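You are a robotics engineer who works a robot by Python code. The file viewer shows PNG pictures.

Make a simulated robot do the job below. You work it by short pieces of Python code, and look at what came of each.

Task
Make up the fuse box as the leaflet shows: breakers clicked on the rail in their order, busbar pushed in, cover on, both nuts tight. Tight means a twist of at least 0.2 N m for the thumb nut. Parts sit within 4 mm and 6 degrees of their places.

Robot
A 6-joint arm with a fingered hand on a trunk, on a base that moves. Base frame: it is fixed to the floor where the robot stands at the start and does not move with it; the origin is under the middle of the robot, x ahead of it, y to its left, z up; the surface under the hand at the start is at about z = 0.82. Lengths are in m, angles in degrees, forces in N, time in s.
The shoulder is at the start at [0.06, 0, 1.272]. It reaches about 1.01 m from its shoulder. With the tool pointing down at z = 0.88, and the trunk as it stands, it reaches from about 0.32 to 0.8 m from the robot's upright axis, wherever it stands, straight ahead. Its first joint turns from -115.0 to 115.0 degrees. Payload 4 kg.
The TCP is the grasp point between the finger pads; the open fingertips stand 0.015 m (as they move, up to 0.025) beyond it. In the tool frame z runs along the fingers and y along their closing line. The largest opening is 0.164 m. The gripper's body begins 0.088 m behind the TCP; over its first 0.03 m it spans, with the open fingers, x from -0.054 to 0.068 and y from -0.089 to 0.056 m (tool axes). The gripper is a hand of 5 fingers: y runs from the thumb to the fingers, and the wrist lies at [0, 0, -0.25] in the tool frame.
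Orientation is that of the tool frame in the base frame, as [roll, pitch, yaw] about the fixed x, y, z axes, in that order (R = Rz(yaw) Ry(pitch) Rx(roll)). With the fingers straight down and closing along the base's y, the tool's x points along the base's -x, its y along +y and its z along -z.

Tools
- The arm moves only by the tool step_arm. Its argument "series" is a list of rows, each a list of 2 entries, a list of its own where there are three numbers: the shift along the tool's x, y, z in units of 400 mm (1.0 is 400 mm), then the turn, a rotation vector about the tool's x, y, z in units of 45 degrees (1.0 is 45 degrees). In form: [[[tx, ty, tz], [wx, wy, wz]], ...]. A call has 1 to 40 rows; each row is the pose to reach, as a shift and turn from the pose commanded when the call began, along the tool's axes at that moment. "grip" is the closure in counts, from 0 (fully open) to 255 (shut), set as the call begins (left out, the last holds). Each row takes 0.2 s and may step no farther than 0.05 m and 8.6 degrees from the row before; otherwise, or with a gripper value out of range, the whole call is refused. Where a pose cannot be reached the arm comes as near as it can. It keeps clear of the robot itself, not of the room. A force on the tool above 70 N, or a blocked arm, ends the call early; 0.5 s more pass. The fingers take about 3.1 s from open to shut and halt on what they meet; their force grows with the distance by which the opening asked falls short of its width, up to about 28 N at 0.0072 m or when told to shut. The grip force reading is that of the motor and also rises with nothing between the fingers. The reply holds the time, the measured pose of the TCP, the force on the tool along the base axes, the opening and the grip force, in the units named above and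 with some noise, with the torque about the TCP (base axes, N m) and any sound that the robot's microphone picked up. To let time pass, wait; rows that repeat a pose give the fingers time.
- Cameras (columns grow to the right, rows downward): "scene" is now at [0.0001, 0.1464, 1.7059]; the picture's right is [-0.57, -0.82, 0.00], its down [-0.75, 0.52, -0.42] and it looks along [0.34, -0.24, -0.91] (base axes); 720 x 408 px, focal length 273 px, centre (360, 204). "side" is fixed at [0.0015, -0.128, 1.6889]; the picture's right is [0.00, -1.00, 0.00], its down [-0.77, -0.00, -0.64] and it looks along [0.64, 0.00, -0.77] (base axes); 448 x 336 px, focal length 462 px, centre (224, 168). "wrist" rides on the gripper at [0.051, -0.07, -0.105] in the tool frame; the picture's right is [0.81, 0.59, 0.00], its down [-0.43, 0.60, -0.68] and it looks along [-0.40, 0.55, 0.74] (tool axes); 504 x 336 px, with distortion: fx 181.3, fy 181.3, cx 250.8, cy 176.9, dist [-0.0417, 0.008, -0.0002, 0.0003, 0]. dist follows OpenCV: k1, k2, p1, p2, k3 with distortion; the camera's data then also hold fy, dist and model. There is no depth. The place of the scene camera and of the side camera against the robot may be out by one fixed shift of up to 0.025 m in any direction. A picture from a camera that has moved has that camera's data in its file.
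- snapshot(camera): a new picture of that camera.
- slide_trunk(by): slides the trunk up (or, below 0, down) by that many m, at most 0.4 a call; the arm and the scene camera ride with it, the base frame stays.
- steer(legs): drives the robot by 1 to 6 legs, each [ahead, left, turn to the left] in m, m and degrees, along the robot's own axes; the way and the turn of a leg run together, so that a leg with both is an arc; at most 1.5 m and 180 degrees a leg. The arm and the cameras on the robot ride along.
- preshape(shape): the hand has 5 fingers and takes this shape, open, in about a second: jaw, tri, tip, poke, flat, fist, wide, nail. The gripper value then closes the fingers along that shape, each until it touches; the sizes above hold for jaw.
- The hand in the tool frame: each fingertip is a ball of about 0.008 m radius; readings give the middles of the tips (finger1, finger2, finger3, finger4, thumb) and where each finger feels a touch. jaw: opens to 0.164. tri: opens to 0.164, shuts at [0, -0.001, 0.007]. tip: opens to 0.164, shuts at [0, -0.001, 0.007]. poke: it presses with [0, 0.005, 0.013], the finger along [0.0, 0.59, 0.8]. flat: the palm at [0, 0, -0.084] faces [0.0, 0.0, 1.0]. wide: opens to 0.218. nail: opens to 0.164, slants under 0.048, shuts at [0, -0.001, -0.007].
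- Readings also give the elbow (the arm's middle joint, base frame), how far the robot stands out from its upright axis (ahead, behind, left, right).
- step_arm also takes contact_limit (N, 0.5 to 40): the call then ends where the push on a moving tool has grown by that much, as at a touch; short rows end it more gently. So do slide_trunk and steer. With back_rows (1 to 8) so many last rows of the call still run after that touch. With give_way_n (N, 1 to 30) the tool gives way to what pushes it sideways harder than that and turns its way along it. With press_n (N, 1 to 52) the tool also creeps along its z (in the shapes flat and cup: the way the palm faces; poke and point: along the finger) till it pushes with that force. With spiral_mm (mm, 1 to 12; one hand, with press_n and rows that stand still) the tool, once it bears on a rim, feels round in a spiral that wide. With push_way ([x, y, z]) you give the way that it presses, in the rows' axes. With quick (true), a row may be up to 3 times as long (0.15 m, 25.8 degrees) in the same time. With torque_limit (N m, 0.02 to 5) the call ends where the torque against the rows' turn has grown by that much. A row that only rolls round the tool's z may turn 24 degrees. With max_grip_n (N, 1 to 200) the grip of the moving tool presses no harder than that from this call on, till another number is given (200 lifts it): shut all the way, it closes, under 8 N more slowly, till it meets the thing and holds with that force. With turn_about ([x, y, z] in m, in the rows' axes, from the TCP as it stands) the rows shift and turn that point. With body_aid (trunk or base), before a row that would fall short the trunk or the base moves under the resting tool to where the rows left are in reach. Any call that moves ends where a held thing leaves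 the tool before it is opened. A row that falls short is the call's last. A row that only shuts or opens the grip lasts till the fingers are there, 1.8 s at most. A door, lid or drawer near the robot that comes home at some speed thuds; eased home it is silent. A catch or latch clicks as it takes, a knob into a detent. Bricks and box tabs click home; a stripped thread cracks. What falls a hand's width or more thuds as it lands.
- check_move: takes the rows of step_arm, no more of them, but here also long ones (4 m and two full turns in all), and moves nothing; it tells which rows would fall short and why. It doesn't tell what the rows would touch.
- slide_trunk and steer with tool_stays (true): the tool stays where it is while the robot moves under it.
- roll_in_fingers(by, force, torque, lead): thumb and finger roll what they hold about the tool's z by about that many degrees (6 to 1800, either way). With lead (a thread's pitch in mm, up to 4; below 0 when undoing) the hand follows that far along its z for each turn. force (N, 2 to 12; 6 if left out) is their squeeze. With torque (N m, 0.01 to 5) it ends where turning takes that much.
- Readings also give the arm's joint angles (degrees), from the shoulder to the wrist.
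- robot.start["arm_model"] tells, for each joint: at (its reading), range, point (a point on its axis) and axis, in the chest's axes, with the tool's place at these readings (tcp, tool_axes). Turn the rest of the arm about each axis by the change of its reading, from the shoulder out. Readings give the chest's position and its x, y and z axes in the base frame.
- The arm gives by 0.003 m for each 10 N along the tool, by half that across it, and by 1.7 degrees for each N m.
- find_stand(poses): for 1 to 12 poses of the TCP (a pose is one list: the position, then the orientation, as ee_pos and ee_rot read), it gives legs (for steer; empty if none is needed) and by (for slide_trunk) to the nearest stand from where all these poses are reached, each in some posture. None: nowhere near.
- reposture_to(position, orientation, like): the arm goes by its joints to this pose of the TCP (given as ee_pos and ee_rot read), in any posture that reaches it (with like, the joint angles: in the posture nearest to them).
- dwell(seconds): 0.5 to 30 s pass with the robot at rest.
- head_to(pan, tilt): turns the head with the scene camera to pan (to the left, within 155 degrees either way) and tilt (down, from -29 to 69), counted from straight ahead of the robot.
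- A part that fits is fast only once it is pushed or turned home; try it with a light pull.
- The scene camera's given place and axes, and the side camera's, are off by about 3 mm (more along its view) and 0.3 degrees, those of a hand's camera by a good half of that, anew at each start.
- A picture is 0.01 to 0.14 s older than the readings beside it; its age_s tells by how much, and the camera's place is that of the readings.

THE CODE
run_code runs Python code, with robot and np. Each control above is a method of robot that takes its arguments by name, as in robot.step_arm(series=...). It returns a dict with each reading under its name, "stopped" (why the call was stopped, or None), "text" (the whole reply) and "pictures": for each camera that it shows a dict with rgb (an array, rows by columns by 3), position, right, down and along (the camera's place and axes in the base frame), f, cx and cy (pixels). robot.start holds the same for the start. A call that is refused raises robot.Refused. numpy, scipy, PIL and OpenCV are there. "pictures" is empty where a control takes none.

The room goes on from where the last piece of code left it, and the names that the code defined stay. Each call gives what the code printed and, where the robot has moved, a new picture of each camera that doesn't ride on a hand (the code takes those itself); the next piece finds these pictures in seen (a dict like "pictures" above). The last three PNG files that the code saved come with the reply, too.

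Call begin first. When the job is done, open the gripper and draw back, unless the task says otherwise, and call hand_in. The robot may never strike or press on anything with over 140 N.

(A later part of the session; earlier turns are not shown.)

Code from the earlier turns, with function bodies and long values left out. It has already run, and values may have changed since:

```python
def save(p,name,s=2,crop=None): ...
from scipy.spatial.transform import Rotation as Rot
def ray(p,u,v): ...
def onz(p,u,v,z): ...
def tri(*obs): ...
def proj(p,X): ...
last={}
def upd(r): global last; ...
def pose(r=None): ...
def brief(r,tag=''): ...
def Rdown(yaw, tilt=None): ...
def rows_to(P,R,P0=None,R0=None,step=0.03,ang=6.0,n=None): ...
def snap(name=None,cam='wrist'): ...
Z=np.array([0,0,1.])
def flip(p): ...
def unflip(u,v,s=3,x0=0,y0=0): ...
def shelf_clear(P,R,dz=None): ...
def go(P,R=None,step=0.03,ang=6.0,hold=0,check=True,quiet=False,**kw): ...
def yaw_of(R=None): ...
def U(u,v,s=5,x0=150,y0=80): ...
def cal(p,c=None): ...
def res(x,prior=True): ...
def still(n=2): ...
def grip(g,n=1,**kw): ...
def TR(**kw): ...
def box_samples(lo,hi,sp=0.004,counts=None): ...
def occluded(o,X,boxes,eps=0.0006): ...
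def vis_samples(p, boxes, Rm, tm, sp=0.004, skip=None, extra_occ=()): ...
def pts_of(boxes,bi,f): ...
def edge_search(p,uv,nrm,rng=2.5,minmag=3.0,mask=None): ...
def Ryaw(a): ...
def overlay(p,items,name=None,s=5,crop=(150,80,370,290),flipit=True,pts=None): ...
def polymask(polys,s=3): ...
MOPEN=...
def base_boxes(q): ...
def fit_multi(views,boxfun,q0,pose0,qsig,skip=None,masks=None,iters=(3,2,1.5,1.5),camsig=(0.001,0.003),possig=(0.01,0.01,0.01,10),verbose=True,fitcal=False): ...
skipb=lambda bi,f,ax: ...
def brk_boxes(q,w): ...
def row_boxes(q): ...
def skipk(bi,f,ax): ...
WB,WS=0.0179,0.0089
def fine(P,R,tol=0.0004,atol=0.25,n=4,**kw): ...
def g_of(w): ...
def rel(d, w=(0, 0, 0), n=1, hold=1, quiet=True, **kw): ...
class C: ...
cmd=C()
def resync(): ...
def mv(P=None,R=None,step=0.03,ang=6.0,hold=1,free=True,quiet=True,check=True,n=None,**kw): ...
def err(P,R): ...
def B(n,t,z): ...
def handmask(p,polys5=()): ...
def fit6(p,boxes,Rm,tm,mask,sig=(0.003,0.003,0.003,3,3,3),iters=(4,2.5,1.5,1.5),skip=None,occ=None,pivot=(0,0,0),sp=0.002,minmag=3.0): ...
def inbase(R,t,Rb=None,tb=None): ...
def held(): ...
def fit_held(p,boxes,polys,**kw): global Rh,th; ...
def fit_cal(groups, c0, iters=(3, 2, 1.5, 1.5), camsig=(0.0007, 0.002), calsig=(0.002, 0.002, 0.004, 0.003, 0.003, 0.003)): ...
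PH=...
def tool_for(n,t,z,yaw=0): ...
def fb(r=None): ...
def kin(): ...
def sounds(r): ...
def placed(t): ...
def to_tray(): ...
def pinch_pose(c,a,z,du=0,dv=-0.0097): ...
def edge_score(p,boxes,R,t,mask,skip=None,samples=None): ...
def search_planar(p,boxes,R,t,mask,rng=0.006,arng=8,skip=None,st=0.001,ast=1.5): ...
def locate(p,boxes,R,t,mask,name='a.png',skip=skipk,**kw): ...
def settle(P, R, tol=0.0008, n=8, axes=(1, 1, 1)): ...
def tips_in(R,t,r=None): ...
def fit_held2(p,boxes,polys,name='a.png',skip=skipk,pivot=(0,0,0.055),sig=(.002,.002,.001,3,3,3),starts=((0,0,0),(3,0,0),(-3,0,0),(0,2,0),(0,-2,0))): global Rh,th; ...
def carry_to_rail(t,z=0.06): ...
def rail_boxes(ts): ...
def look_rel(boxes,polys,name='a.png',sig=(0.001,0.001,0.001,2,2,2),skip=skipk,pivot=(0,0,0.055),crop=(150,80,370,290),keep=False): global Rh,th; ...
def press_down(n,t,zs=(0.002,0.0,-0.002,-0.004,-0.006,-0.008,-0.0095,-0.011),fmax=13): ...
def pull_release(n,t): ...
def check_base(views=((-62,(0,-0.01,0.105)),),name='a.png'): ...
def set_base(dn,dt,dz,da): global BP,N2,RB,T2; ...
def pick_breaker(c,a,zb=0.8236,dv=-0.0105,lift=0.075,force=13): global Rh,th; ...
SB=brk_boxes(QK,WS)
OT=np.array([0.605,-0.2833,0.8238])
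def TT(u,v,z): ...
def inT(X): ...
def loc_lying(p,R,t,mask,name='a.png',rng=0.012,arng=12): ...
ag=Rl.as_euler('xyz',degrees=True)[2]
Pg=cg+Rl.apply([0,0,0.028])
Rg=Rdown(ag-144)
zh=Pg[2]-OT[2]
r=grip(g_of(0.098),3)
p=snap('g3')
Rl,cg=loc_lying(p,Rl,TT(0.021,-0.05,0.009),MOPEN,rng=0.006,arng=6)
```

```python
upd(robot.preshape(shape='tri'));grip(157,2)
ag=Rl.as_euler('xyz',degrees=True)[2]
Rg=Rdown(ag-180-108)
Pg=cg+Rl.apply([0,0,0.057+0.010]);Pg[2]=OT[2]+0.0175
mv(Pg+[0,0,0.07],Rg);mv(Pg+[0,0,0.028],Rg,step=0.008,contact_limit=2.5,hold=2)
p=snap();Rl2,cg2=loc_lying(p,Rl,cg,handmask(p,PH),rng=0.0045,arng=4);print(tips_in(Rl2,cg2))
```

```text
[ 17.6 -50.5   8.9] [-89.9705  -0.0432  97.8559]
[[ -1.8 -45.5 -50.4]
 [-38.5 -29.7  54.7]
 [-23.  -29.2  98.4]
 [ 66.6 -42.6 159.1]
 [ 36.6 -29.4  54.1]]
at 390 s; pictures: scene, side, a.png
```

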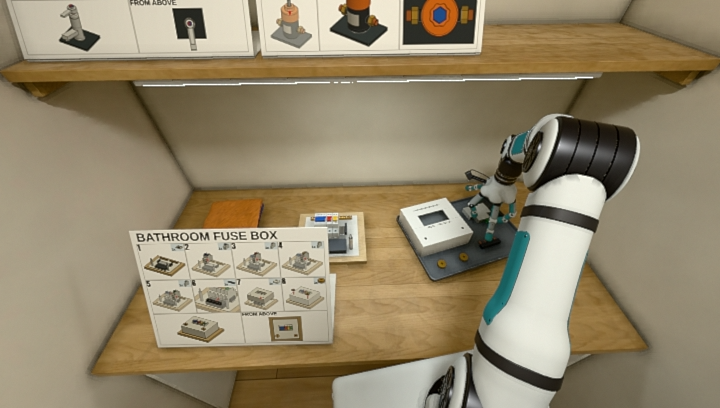

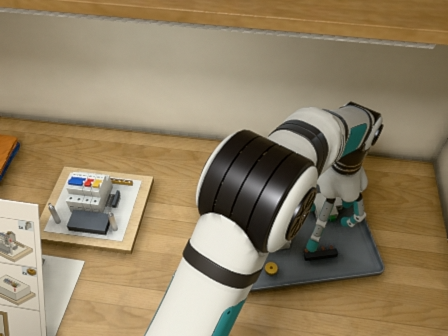

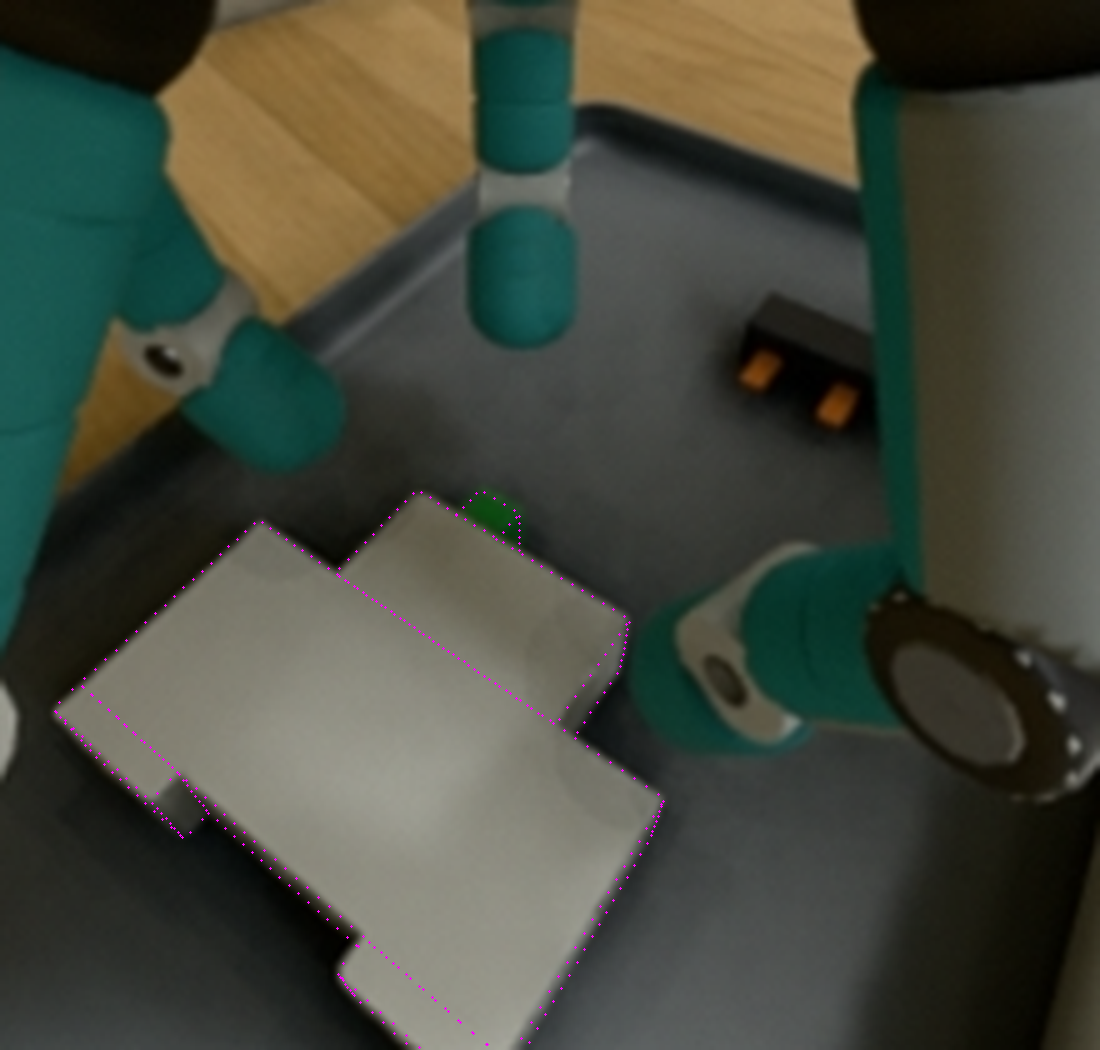

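```python
Pg=Pg+Rl.apply([0.0005,0,0.001])
r=mv(Pg,Rg,step=0.003,contact_limit=2,quiet=False)
p=snap();Rl2,cg2=loc_lying(p,Rl,cg,handmask(p,PH),None,rng=0.003,arng=2);print(tips_in(Rl2,cg2))
r=grip(g_of(0.038),6,max_grip_n=3);brief(r);print(tips_in(Rl2,cg2))
r=grip(g_of(0.038),6) if r['finger_force']<2 else r;brief(r);print(tips_in(Rl2,cg2))
p=snap();save(flip(p),'a.png',4,(110,60,400,330))
```

```text
ee_pos=[0.563, -0.34, 0.8404] ee_rot=[-179.9, 0.0, -10.5] ft_force=[0.9, 0.4, 0.1] ft_torque=[0.03, 0.04, -0.01] gripper_width=0.0636 finger_force=0.1 
    > joints allow a turn about the tool's z of: [100.0, -230.0]
[ 17.1 -50.7   8.7] [-89.9864  -0.0287  97.4868]
[[ -0.6 -18.  -50.6]
 [-37.9  -2.   54.2]
 [-22.8  -1.5  98.1]
 [ 66.4 -14.8 159.4]
 [ 37.1  -1.7  54.2]]
 ee_pos=[0.563, -0.34, 0.8409] ee_rot=[-179.9, 0.0, -10.5] ft_force=[0.3, 0.5, 0.9] ft_torque=[-0.03, -0.01, 0.04] gripper_width=0.0441 finger_force=3.1 
    > mean force: [-0.04, 0.28, 0.2]
    > touch: [-, [0.0162, 0.0202, 0.0073], -, -, [0.0019, -0.0233, 0.0068]]
    > joints allow a turn about the tool's z of: [100.0, -230.0]
[[ -0.  -14.  -45.5]
 [-30.5  -1.7  57.5]
 [-16.9  -2.7  89.4]
 [ 64.9 -12.9 156.2]
 [ 26.8  -2.5  58.2]]
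 ee_pos=[0.563, -0.34, 0.8409] ee_rot=[-179.9, 0.0, -10.5] ft_force=[0.3, 0.5, 0.9] ft_torque=[-0.03, -0.01, 0.04] gripper_width=0.0441 finger_force=3.1 
    > mean force: [-0.04, 0.28, 0.2]
    > touch: [-, [0.0162, 0.0202, 0.0073], -, -, [0.0019, -0.0233, 0.0068]]
    > joints allow a turn about the tool's z of: [100.0, -230.0]
[[ -0.  -14.  -45.5]
 [-30.5  -1.7  57.5]
 [-16.9  -2.7  89.4]
 [ 64.9 -12.9 156.2]
 [ 26.8  -2.5  58.2]]
at 394 s; pictures: scene, side, a.png
```

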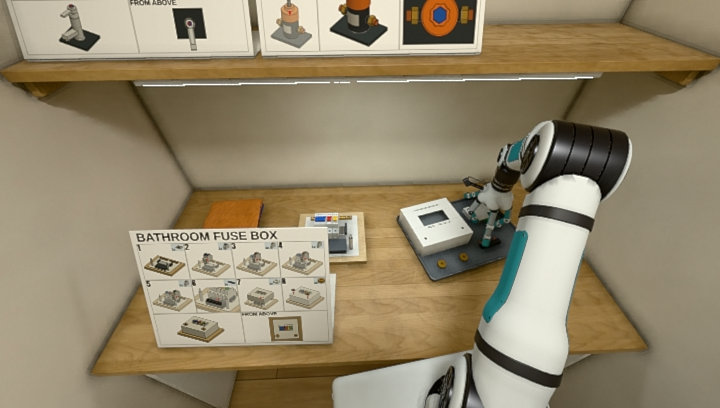

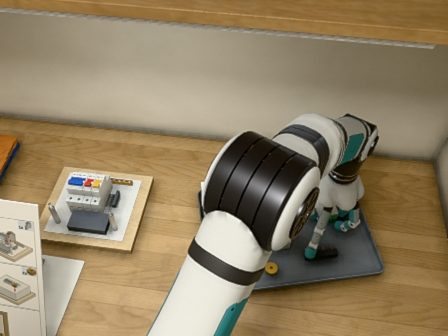

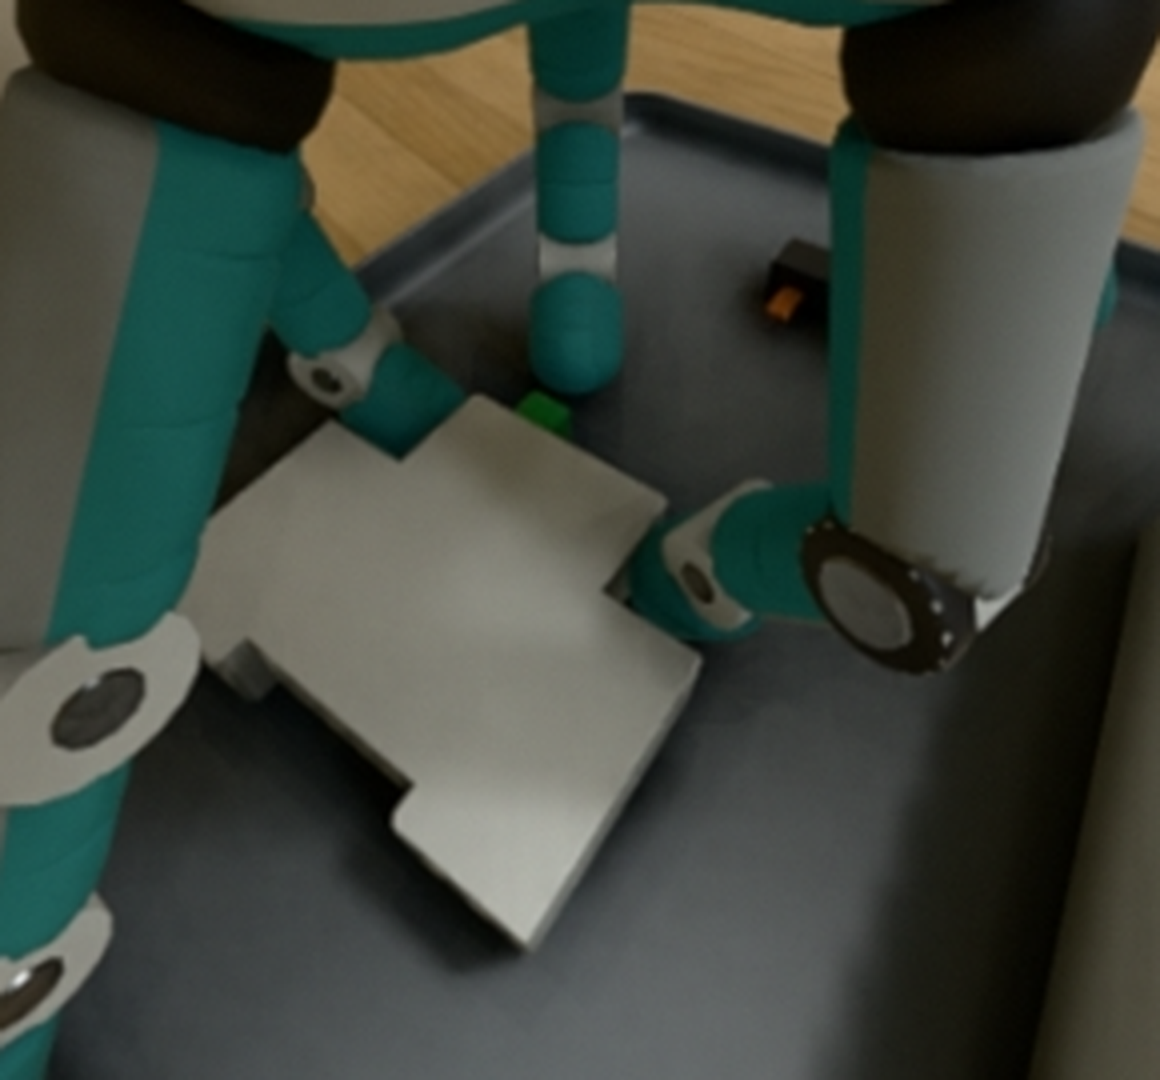

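```python
wdir=Rl.apply([0,0,1]);P0arc=cmd.P.copy();pv0=cg2+Rl.apply([0,WS,0])
def arcP(th_deg,a=0.056,b=0.0105):
    t=np.radians(th_deg)
    return P0arc+wdir*((a*np.cos(t)-b*np.sin(t))-a)+Z*((a*np.sin(t)+b*np.cos(t))-b)
def arc_pose(th_deg):
    R=Rl2*Rot.from_euler('x',th_deg,degrees=True);return R,pv0-R.apply([0,WS,0])
for a in (5,10,15,20): r=mv(arcP(a),hold=1,free=False)
brief(r)
p=snap();overlay(cal(p),[(SB,*arc_pose(20),(255,0,255))],'a.png',s=4,crop=(110,60,400,330))
```

```text
ee_pos=[0.5675, -0.3396, 0.8589] ee_rot=[-179.9, 0.1, -10.5] ft_force=[1.0, 0.8, -0.3] ft_torque=[-0.02, 0.0, 0.01] gripper_width=0.0439 finger_force=2.9 
    > touch: [-, [0.0167, 0.0203, 0.0072], -, -, [0.0015, -0.0228, 0.0057]]
    > joints allow a turn about the tool's z of: [100.0, -240.0]
at 397 s; pictures: scene, side, a.png
```

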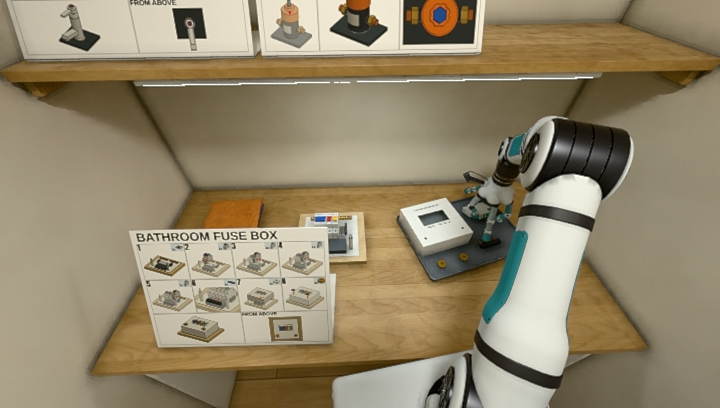

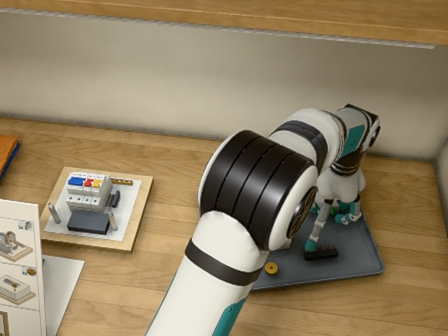

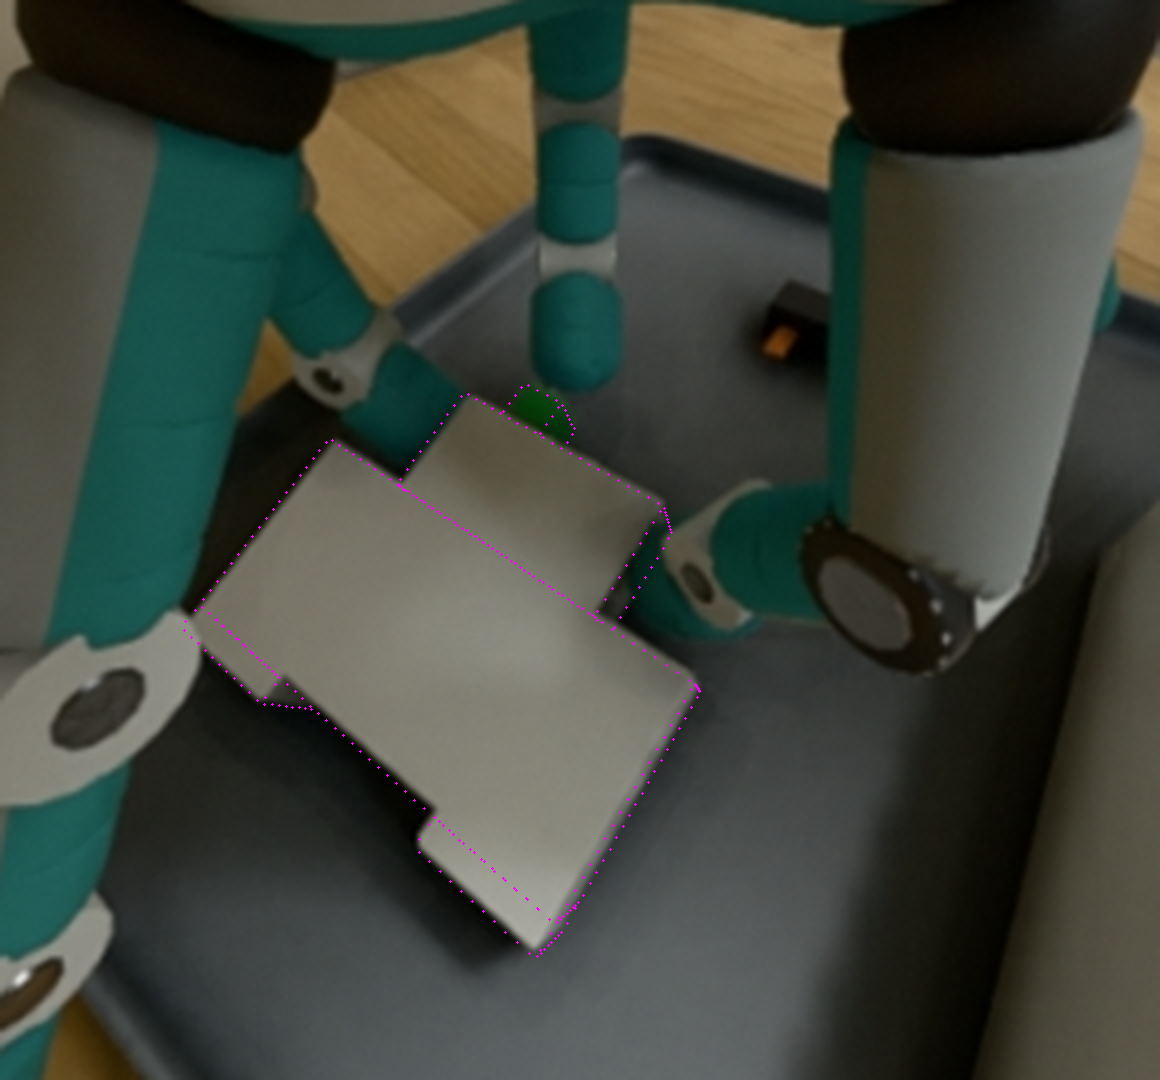

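```python
for a in range(25,51,5): r=mv(arcP(a),hold=1,free=False)
brief(r)
p=snap();overlay(cal(p),[(SB,*arc_pose(50),(255,0,255))],'a.png',s=4,crop=(110,60,400,330))
for a in range(54,71,4): r=mv(arcP(a)-Z*0.0005,hold=1,free=False)
brief(r)
p=snap();overlay(cal(p),[(SB,*arc_pose(70),(255,0,255))],'b.png',s=4,crop=(110,60,400,330))
```

```text
ee_pos=[0.5896, -0.3353, 0.8808] ee_rot=[-179.9, 0.1, -10.5] ft_force=[-0.3, 0.3, -0.5] ft_torque=[0.01, 0.01, -0.05] gripper_width=0.0446 finger_force=2.5 
    > touch: [-, [0.016, 0.0187, 0.0076], -, -, [0.0021, -0.024, 0.0055]]
    > joints allow a turn about the tool's z of: [100.0, -240.0]
 ee_pos=[0.6085, -0.3323, 0.8843] ee_rot=[-179.9, 0.1, -10.5] ft_force=[-0.5, 0.0, -1.6] ft_torque=[0.03, 0.01, 0.0] gripper_width=0.0453 finger_force=2.7 
    > touch: [-, [0.0165, 0.0201, 0.0061], -, -, [0.0022, -0.0234, 0.0058]]
    > joints allow a turn about the tool's z of: [100.0, -240.0]
at 403 s; pictures: scene, side, a.png, b.png
```

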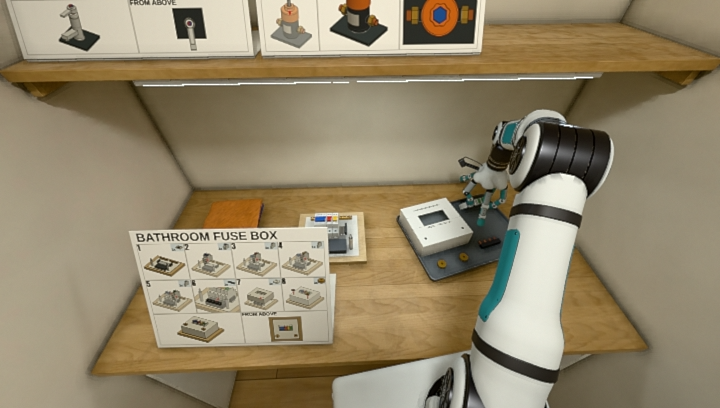

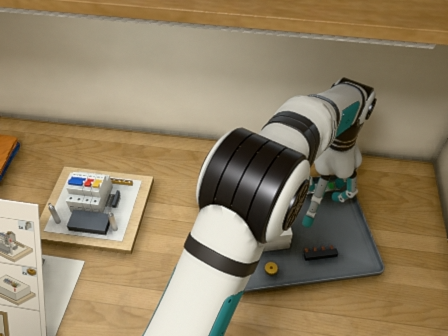

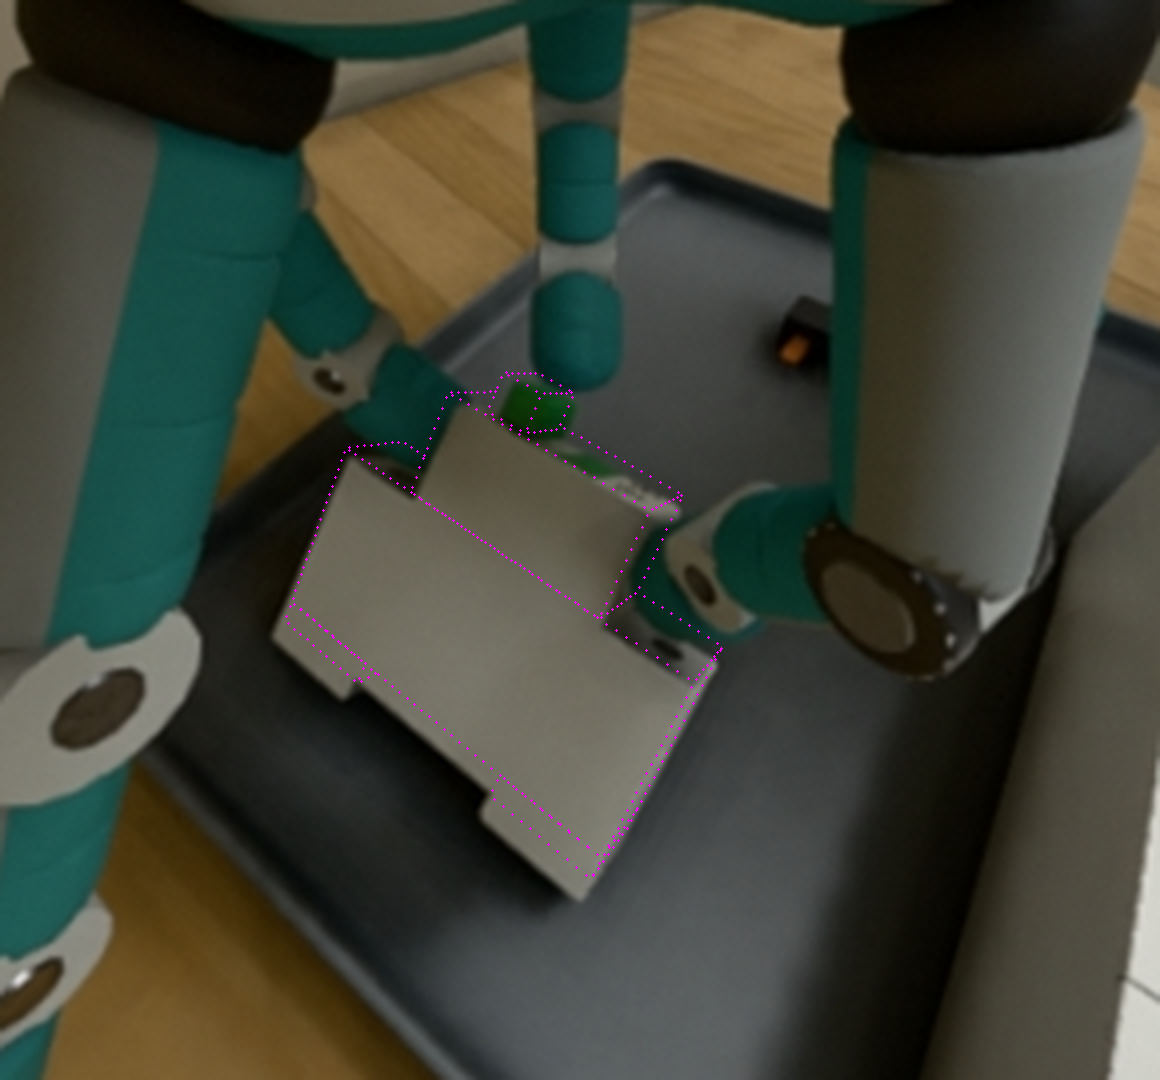

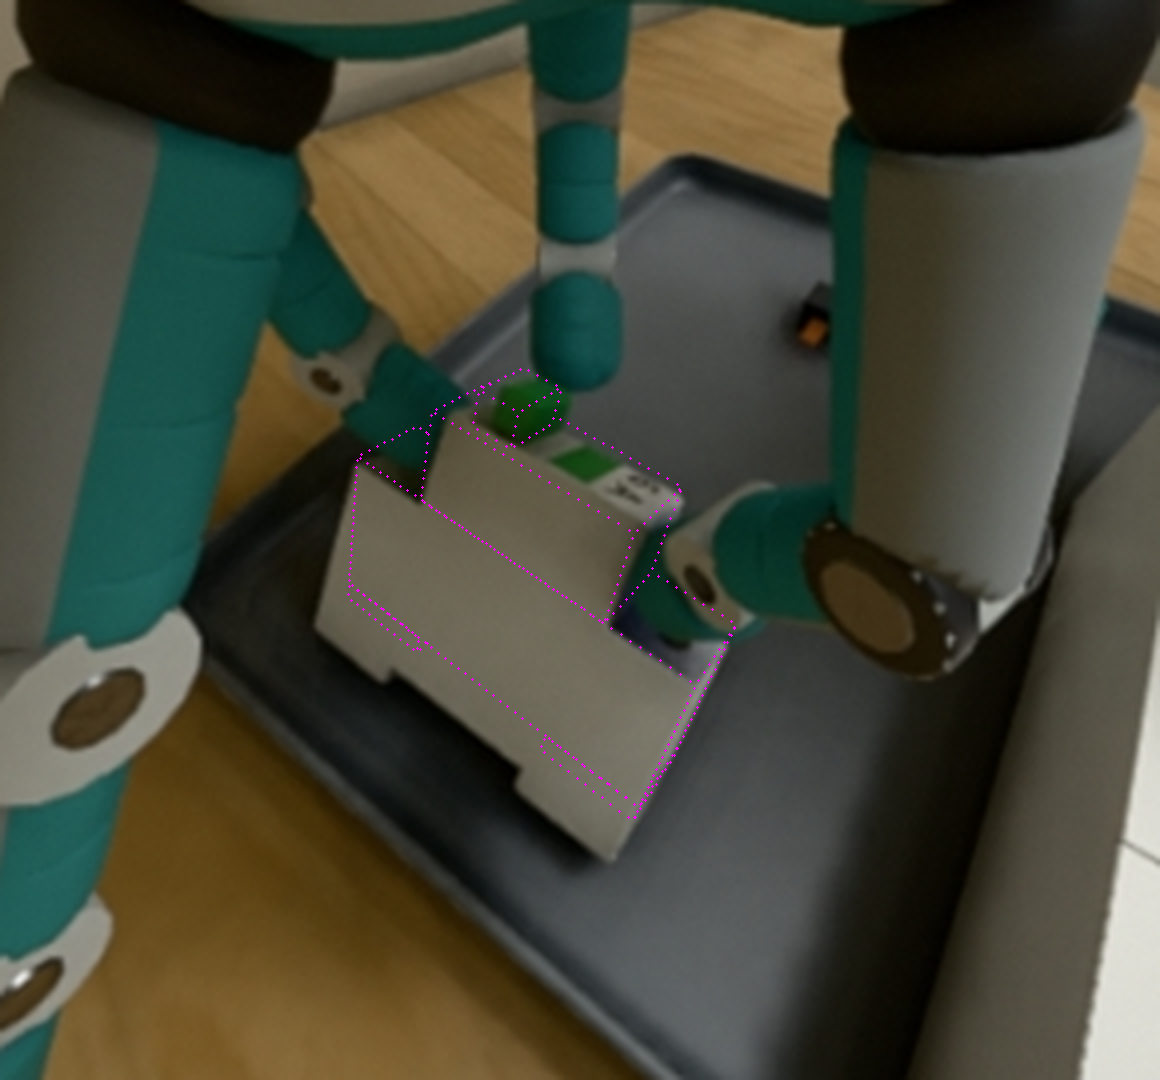

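```python
def fit_tilt(p,guess,name='a.png'):
    P,R=p['ee'];m=handmask(p,[]);best=(-1,)
    ft=np.array(last['fingertips']);pin=P+R.apply((ft[1]+ft[4])/2)
    for a in range(guess-12,guess+13,4):
        R1=Rl2*Rot.from_euler('x',a,degrees=True);t1=pin-R1.apply([0,-0.0015,0.057])
        R2,t2,n=fit6(p,SB,R1,t1,m,pivot=(0,0,0.057),skip=skipk,sig=(.002,.002,.002,4,2,2))
        s,_=edge_score(p,SB,R2,t2,m,skipk)
        if s>best[0]: best=(s,R2,t2)
    s,R2,t2=best;e=R2.as_euler('xyz',degrees=True)
    print('tilt',np.round(e+[90,0,0],1),'low edge',inT(t2+R2.apply([0,WS,0])),'pinch',inT(pin),np.round(R2.inv().apply(pin-t2)*1000,1))
    if name: overlay(cal(p),[(SB,R2,t2,(255,0,255))],name,s=4,crop=(110,60,400,330))
    return R2,t2
R2,t2=fit_tilt(p,58)
```

```text
tilt [55.4 -0.3 98.3] low edge [ 29.4 -50.    0.4] pinch [  5.7 -49.6  54.8] [ 0.8 -2.6 58.2]
at 403 s; pictures: a.png
```

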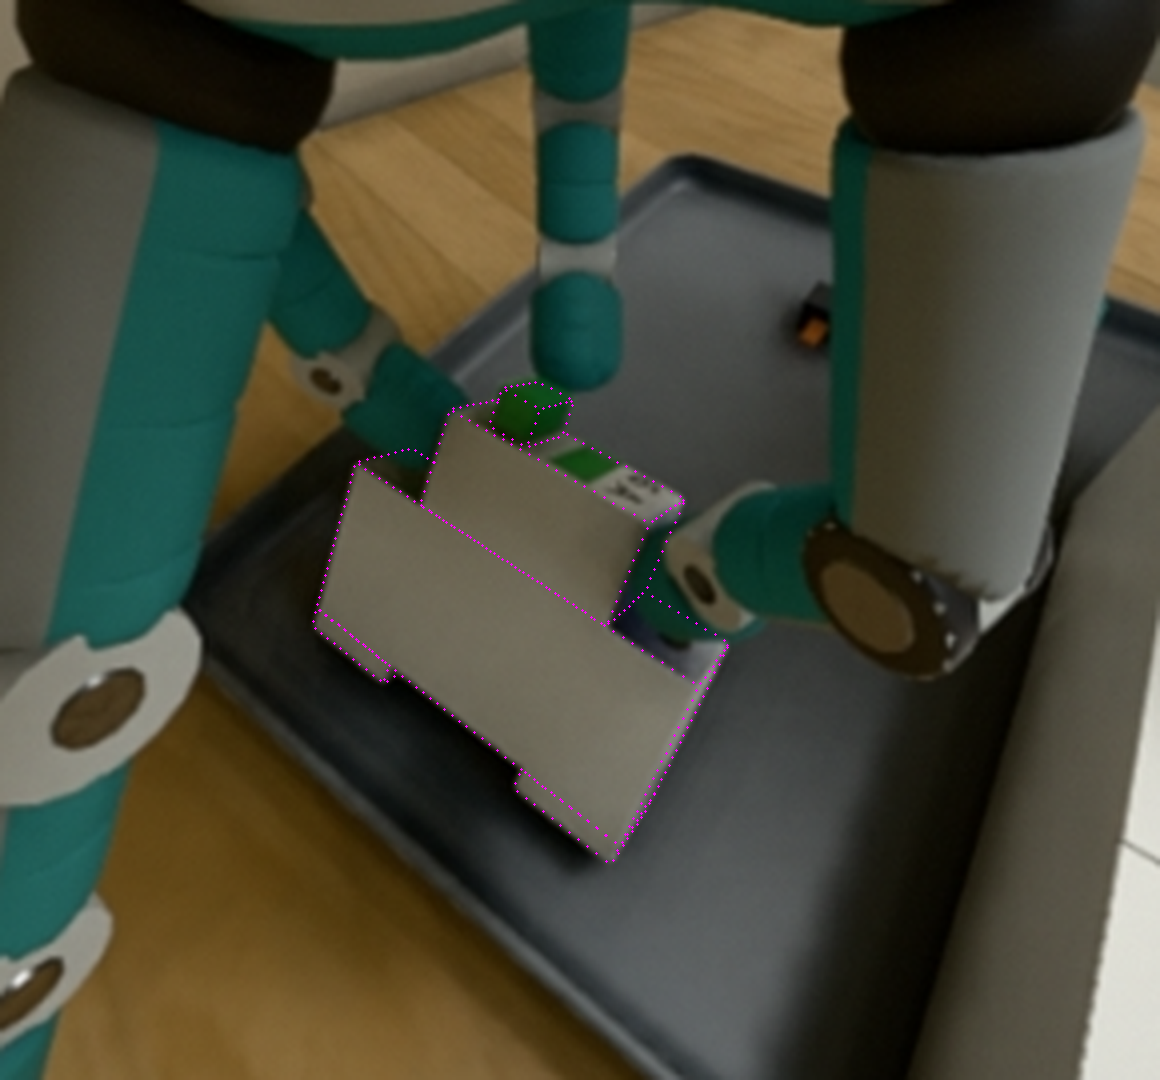

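```python
r=mv(cmd.P+[0,0,0.005]+wdir*0.01,step=0.002,hold=6,free=False,quiet=False)
p=snap();R2,t2=fit_tilt(p,60)
r=upd(robot.step_arm(series=still(8),max_grip_n=1.8));brief(r)
p=snap();R2,t2=fit_tilt(p,66,'b.png')
```

```text
ee_pos=[0.5985, -0.3343, 0.8919] ee_rot=[-179.9, 0.1, -10.5] ft_force=[0.1, 0.1, -1.0] ft_torque=[0.0, 0.0, -0.01] gripper_width=0.0453 finger_force=4.0 
    > mean force: [0.16, 0.16, -1.0]
    > touch: [-, [0.0161, 0.019, 0.0059], -, -, [0.0021, -0.0236, 0.006]]
    > joints allow a turn about the tool's z of: [100.0, -240.0]
tilt [64.1 -0.2 98.2] low edge [ 10.7 -50.8   3.1] pinch [ -4.4 -50.1  62.4] [ 0.8 -3.4 60. ]
 ee_pos=[0.5985, -0.3343, 0.892] ee_rot=[-179.9, 0.1, -10.5] ft_force=[-1.0, -0.7, -0.5] ft_torque=[0.04, 0.03, 0.02] gripper_width=0.043 finger_force=2.1 
    > mean force: [0.05, 0.07, -1.06]
    > touch: [-, [0.0173, 0.0187, 0.0073], -, -, [0.0022, -0.0228, 0.0067]]
    > joints allow a turn about the tool's z of: [100.0, -240.0]
tilt [72.6 -0.7 98.9] low edge [  2.2 -50.5   0.2] pinch [ -3.8 -50.2  60.8] [ 1.1 -3.5 59.6]
at 408 s; pictures: scene, side, a.png, b.png
```

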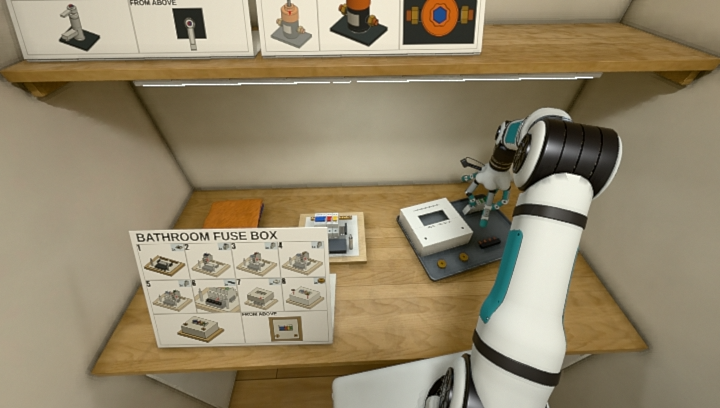

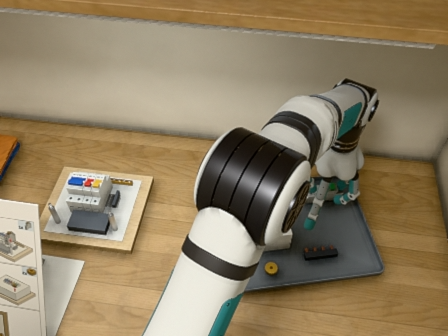

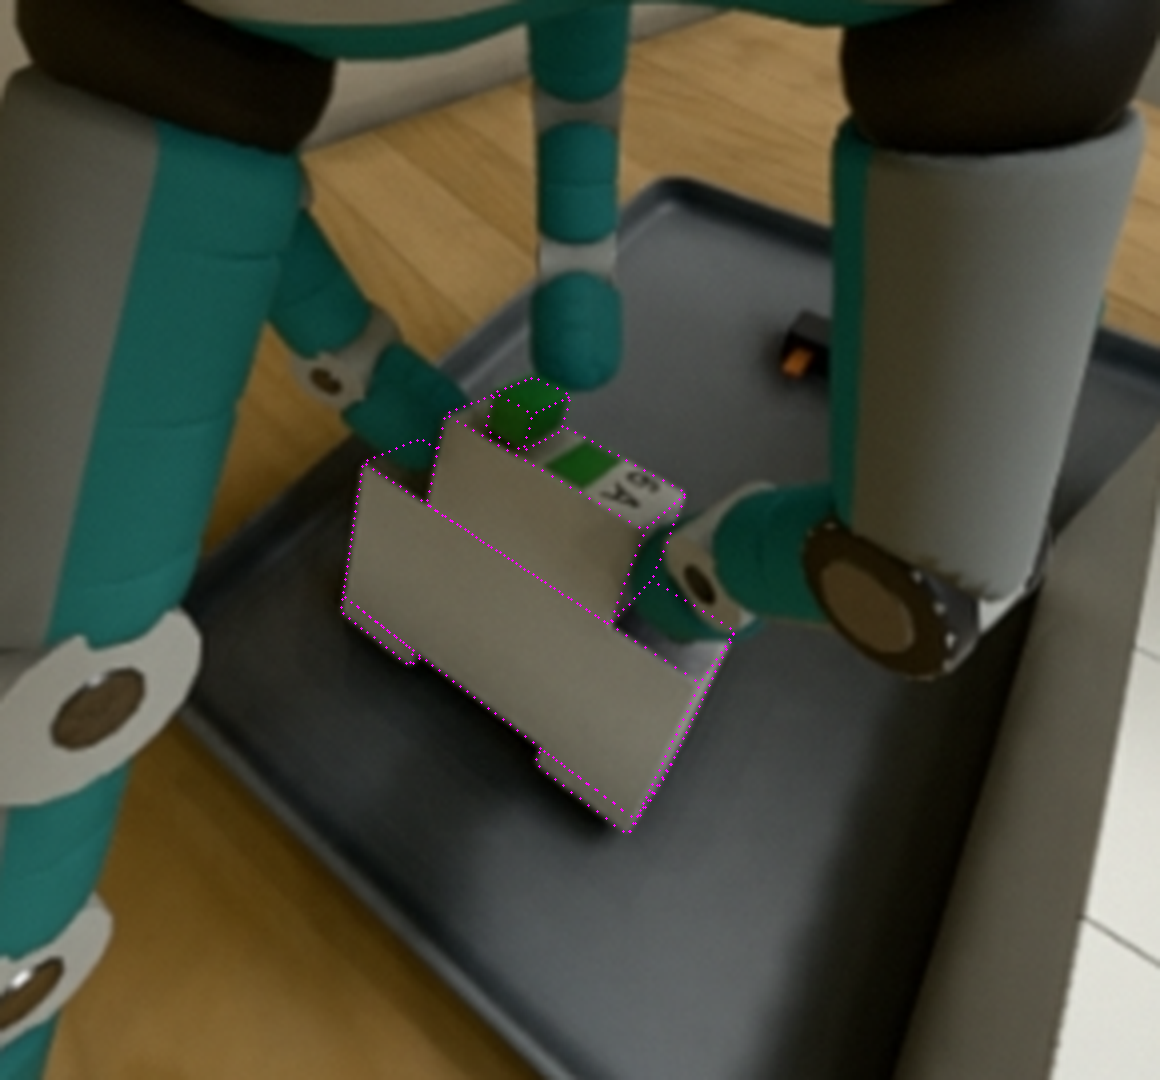

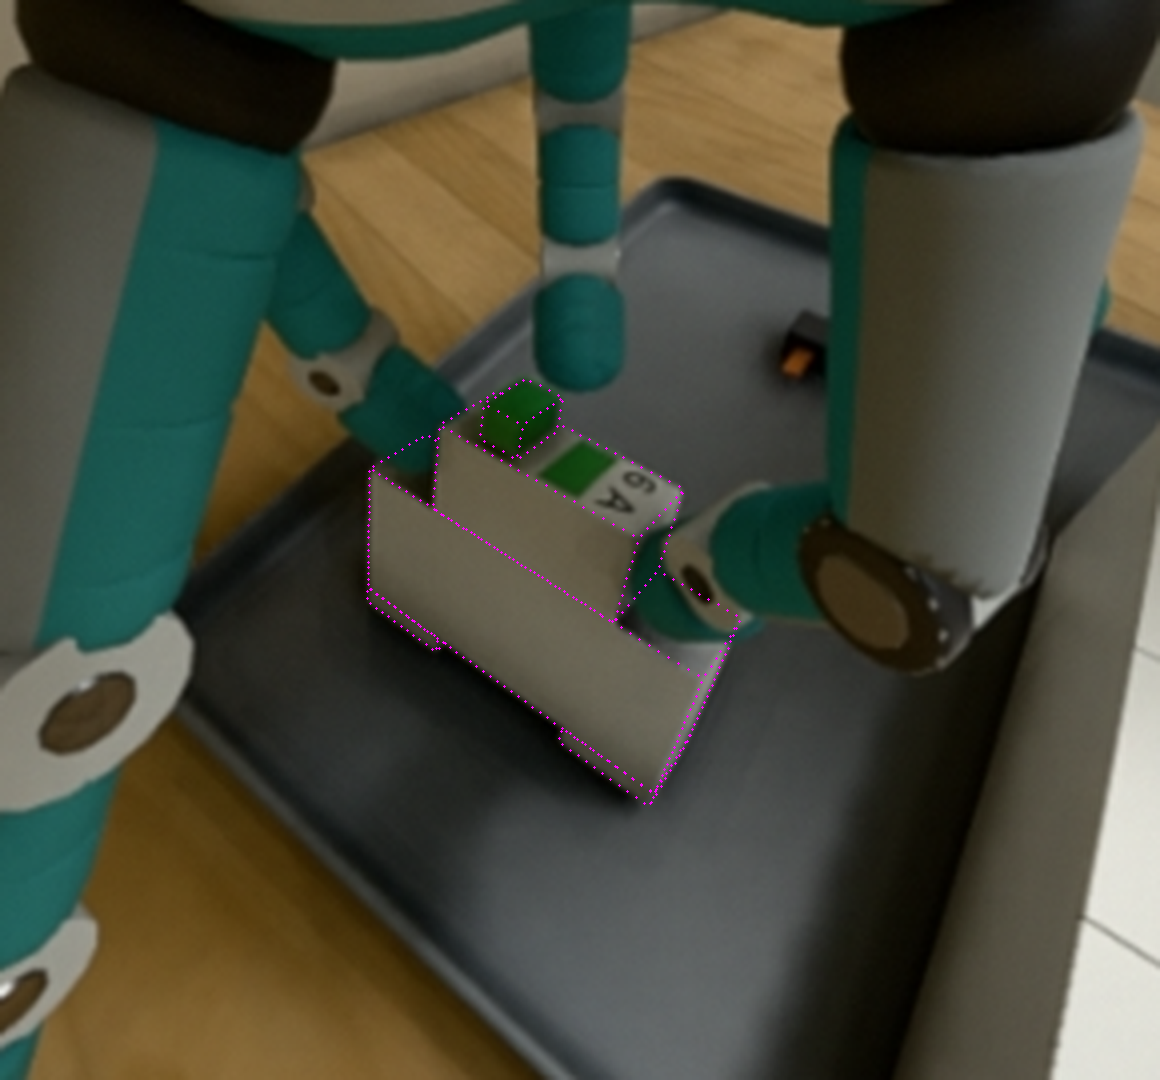

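```python
Pa=cmd.P.copy()
for dw,dz in ((0.002,-0.002),(0.006,-0.002),(0.010,-0.002),(0.014,-0.0028)):
    r=mv(Pa-wdir*dw+Z*dz,hold=2,free=False);print(r.get('mean force'))
p=snap();R2,t2=fit_tilt(p,84)
```

```text
[-0.05, -0.34, 1.02]
[-0.45, -0.09, 1.7]
[0.11, -0.13, 2.13]
[0.58, 0.27, 1.57]
tilt [85.7 -0.5 98.2] low edge [  1.3 -51.    1.4] pinch [  9.  -51.1  58.8] [ 0.4 -3.1 56.6]
at 410 s; pictures: scene, side, a.png
```

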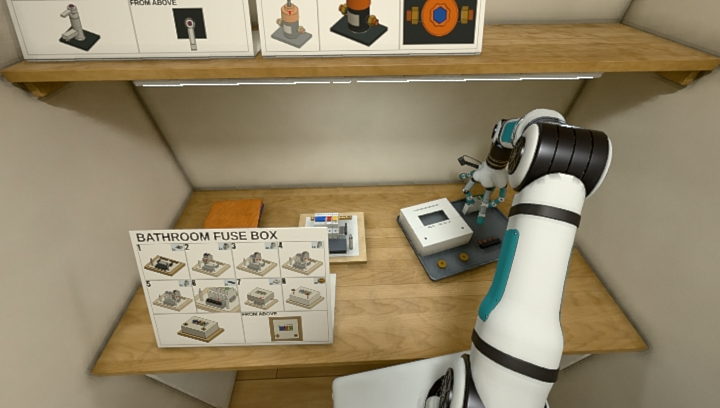

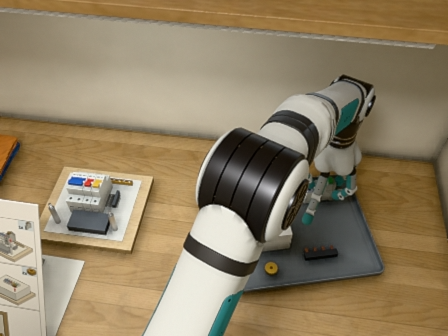

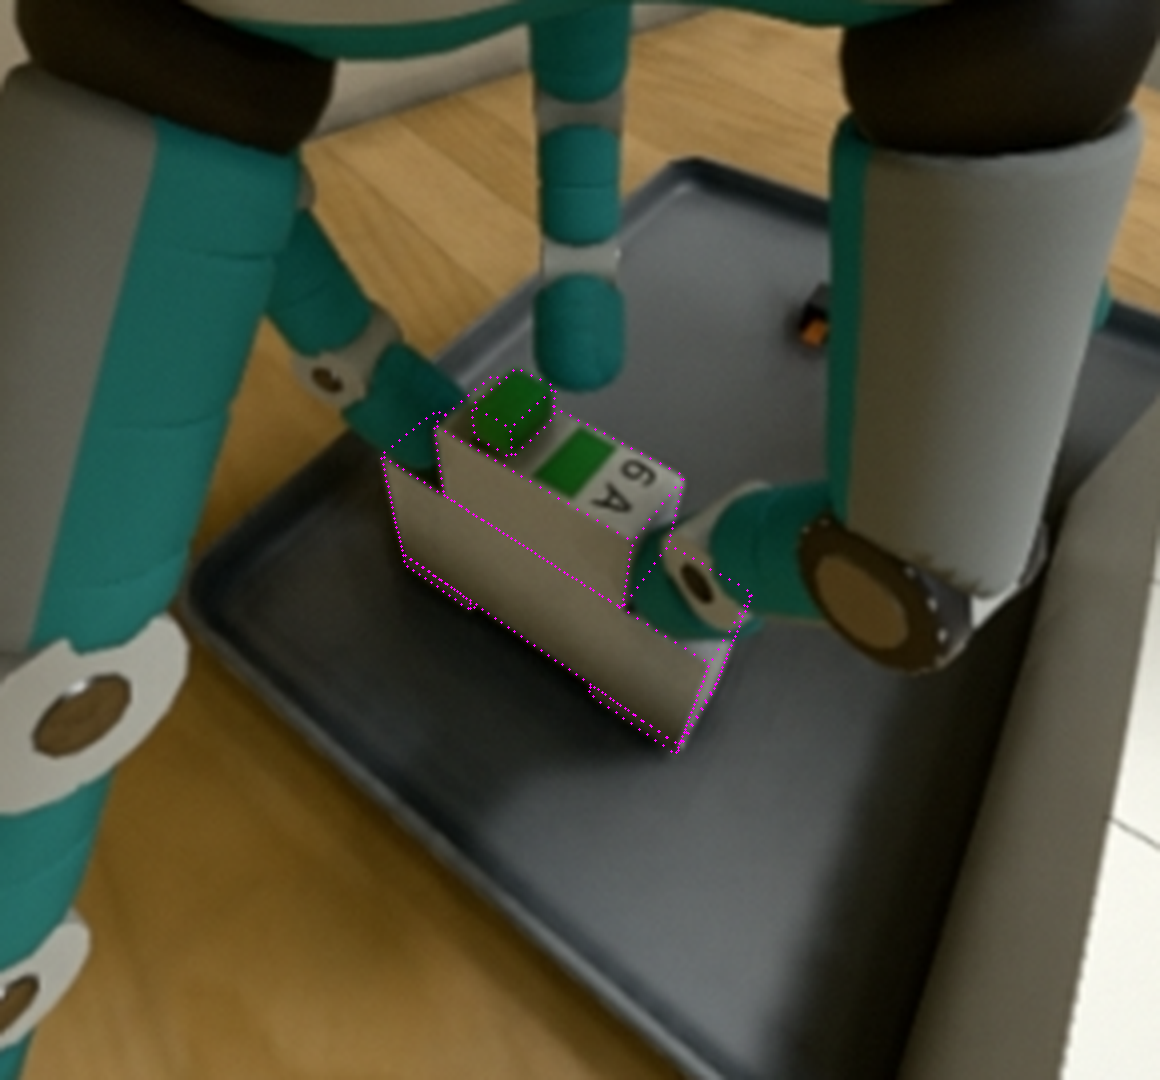

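```python
r=mv(Pa-wdir*0.0175+Z*(-0.0035),hold=2,free=False)
r=grip(157,3,max_grip_n=13);brief(r)
mv(cmd.P+[0,0,0.055],step=0.008,quiet=False)
cgu=TT(0.0102,-0.051,-0.0002);agu=98.2
Pg,Rg=pinch_pose(cgu,agu,0.887)
mv(Pg+[0,0,0.055],Rdown(-100),ang=8);mv(Pg+[0,0,0.055],Rg,ang=8);mv(Pg+[0,0,0.035],Rg,step=0.01,hold=3)
p=snap();cgu,agu=locate(p,SB,Ryaw(agu),cgu,handmask(p,PH),'a.png',rng=0.004,arng=4.5)
```

```text
ee_pos=[0.614, -0.3326, 0.8887] ee_rot=[-179.9, 0.0, -10.5] ft_force=[0.1, -0.3, 0.0] ft_torque=[-0.02, 0.0, 0.0] gripper_width=0.0641 finger_force=0.0 
    > mean force: [0.03, -0.01, 0.23]
    > joints allow a turn about the tool's z of: [100.0, -240.0]
 ee_pos=[0.6163, -0.3326, 0.9459] ee_rot=[-179.9, 0.0, -10.5] ft_force=[0.3, 0.7, -0.2] ft_torque=[0.05, 0.02, 0.01] gripper_width=0.0641 finger_force=0.1 
    > joints allow a turn about the tool's z of: [100.0, -240.0]
located [ 0.6225 -0.3323  0.823 ] 98.58 254
at 422 s; pictures: scene, side, a.png
```

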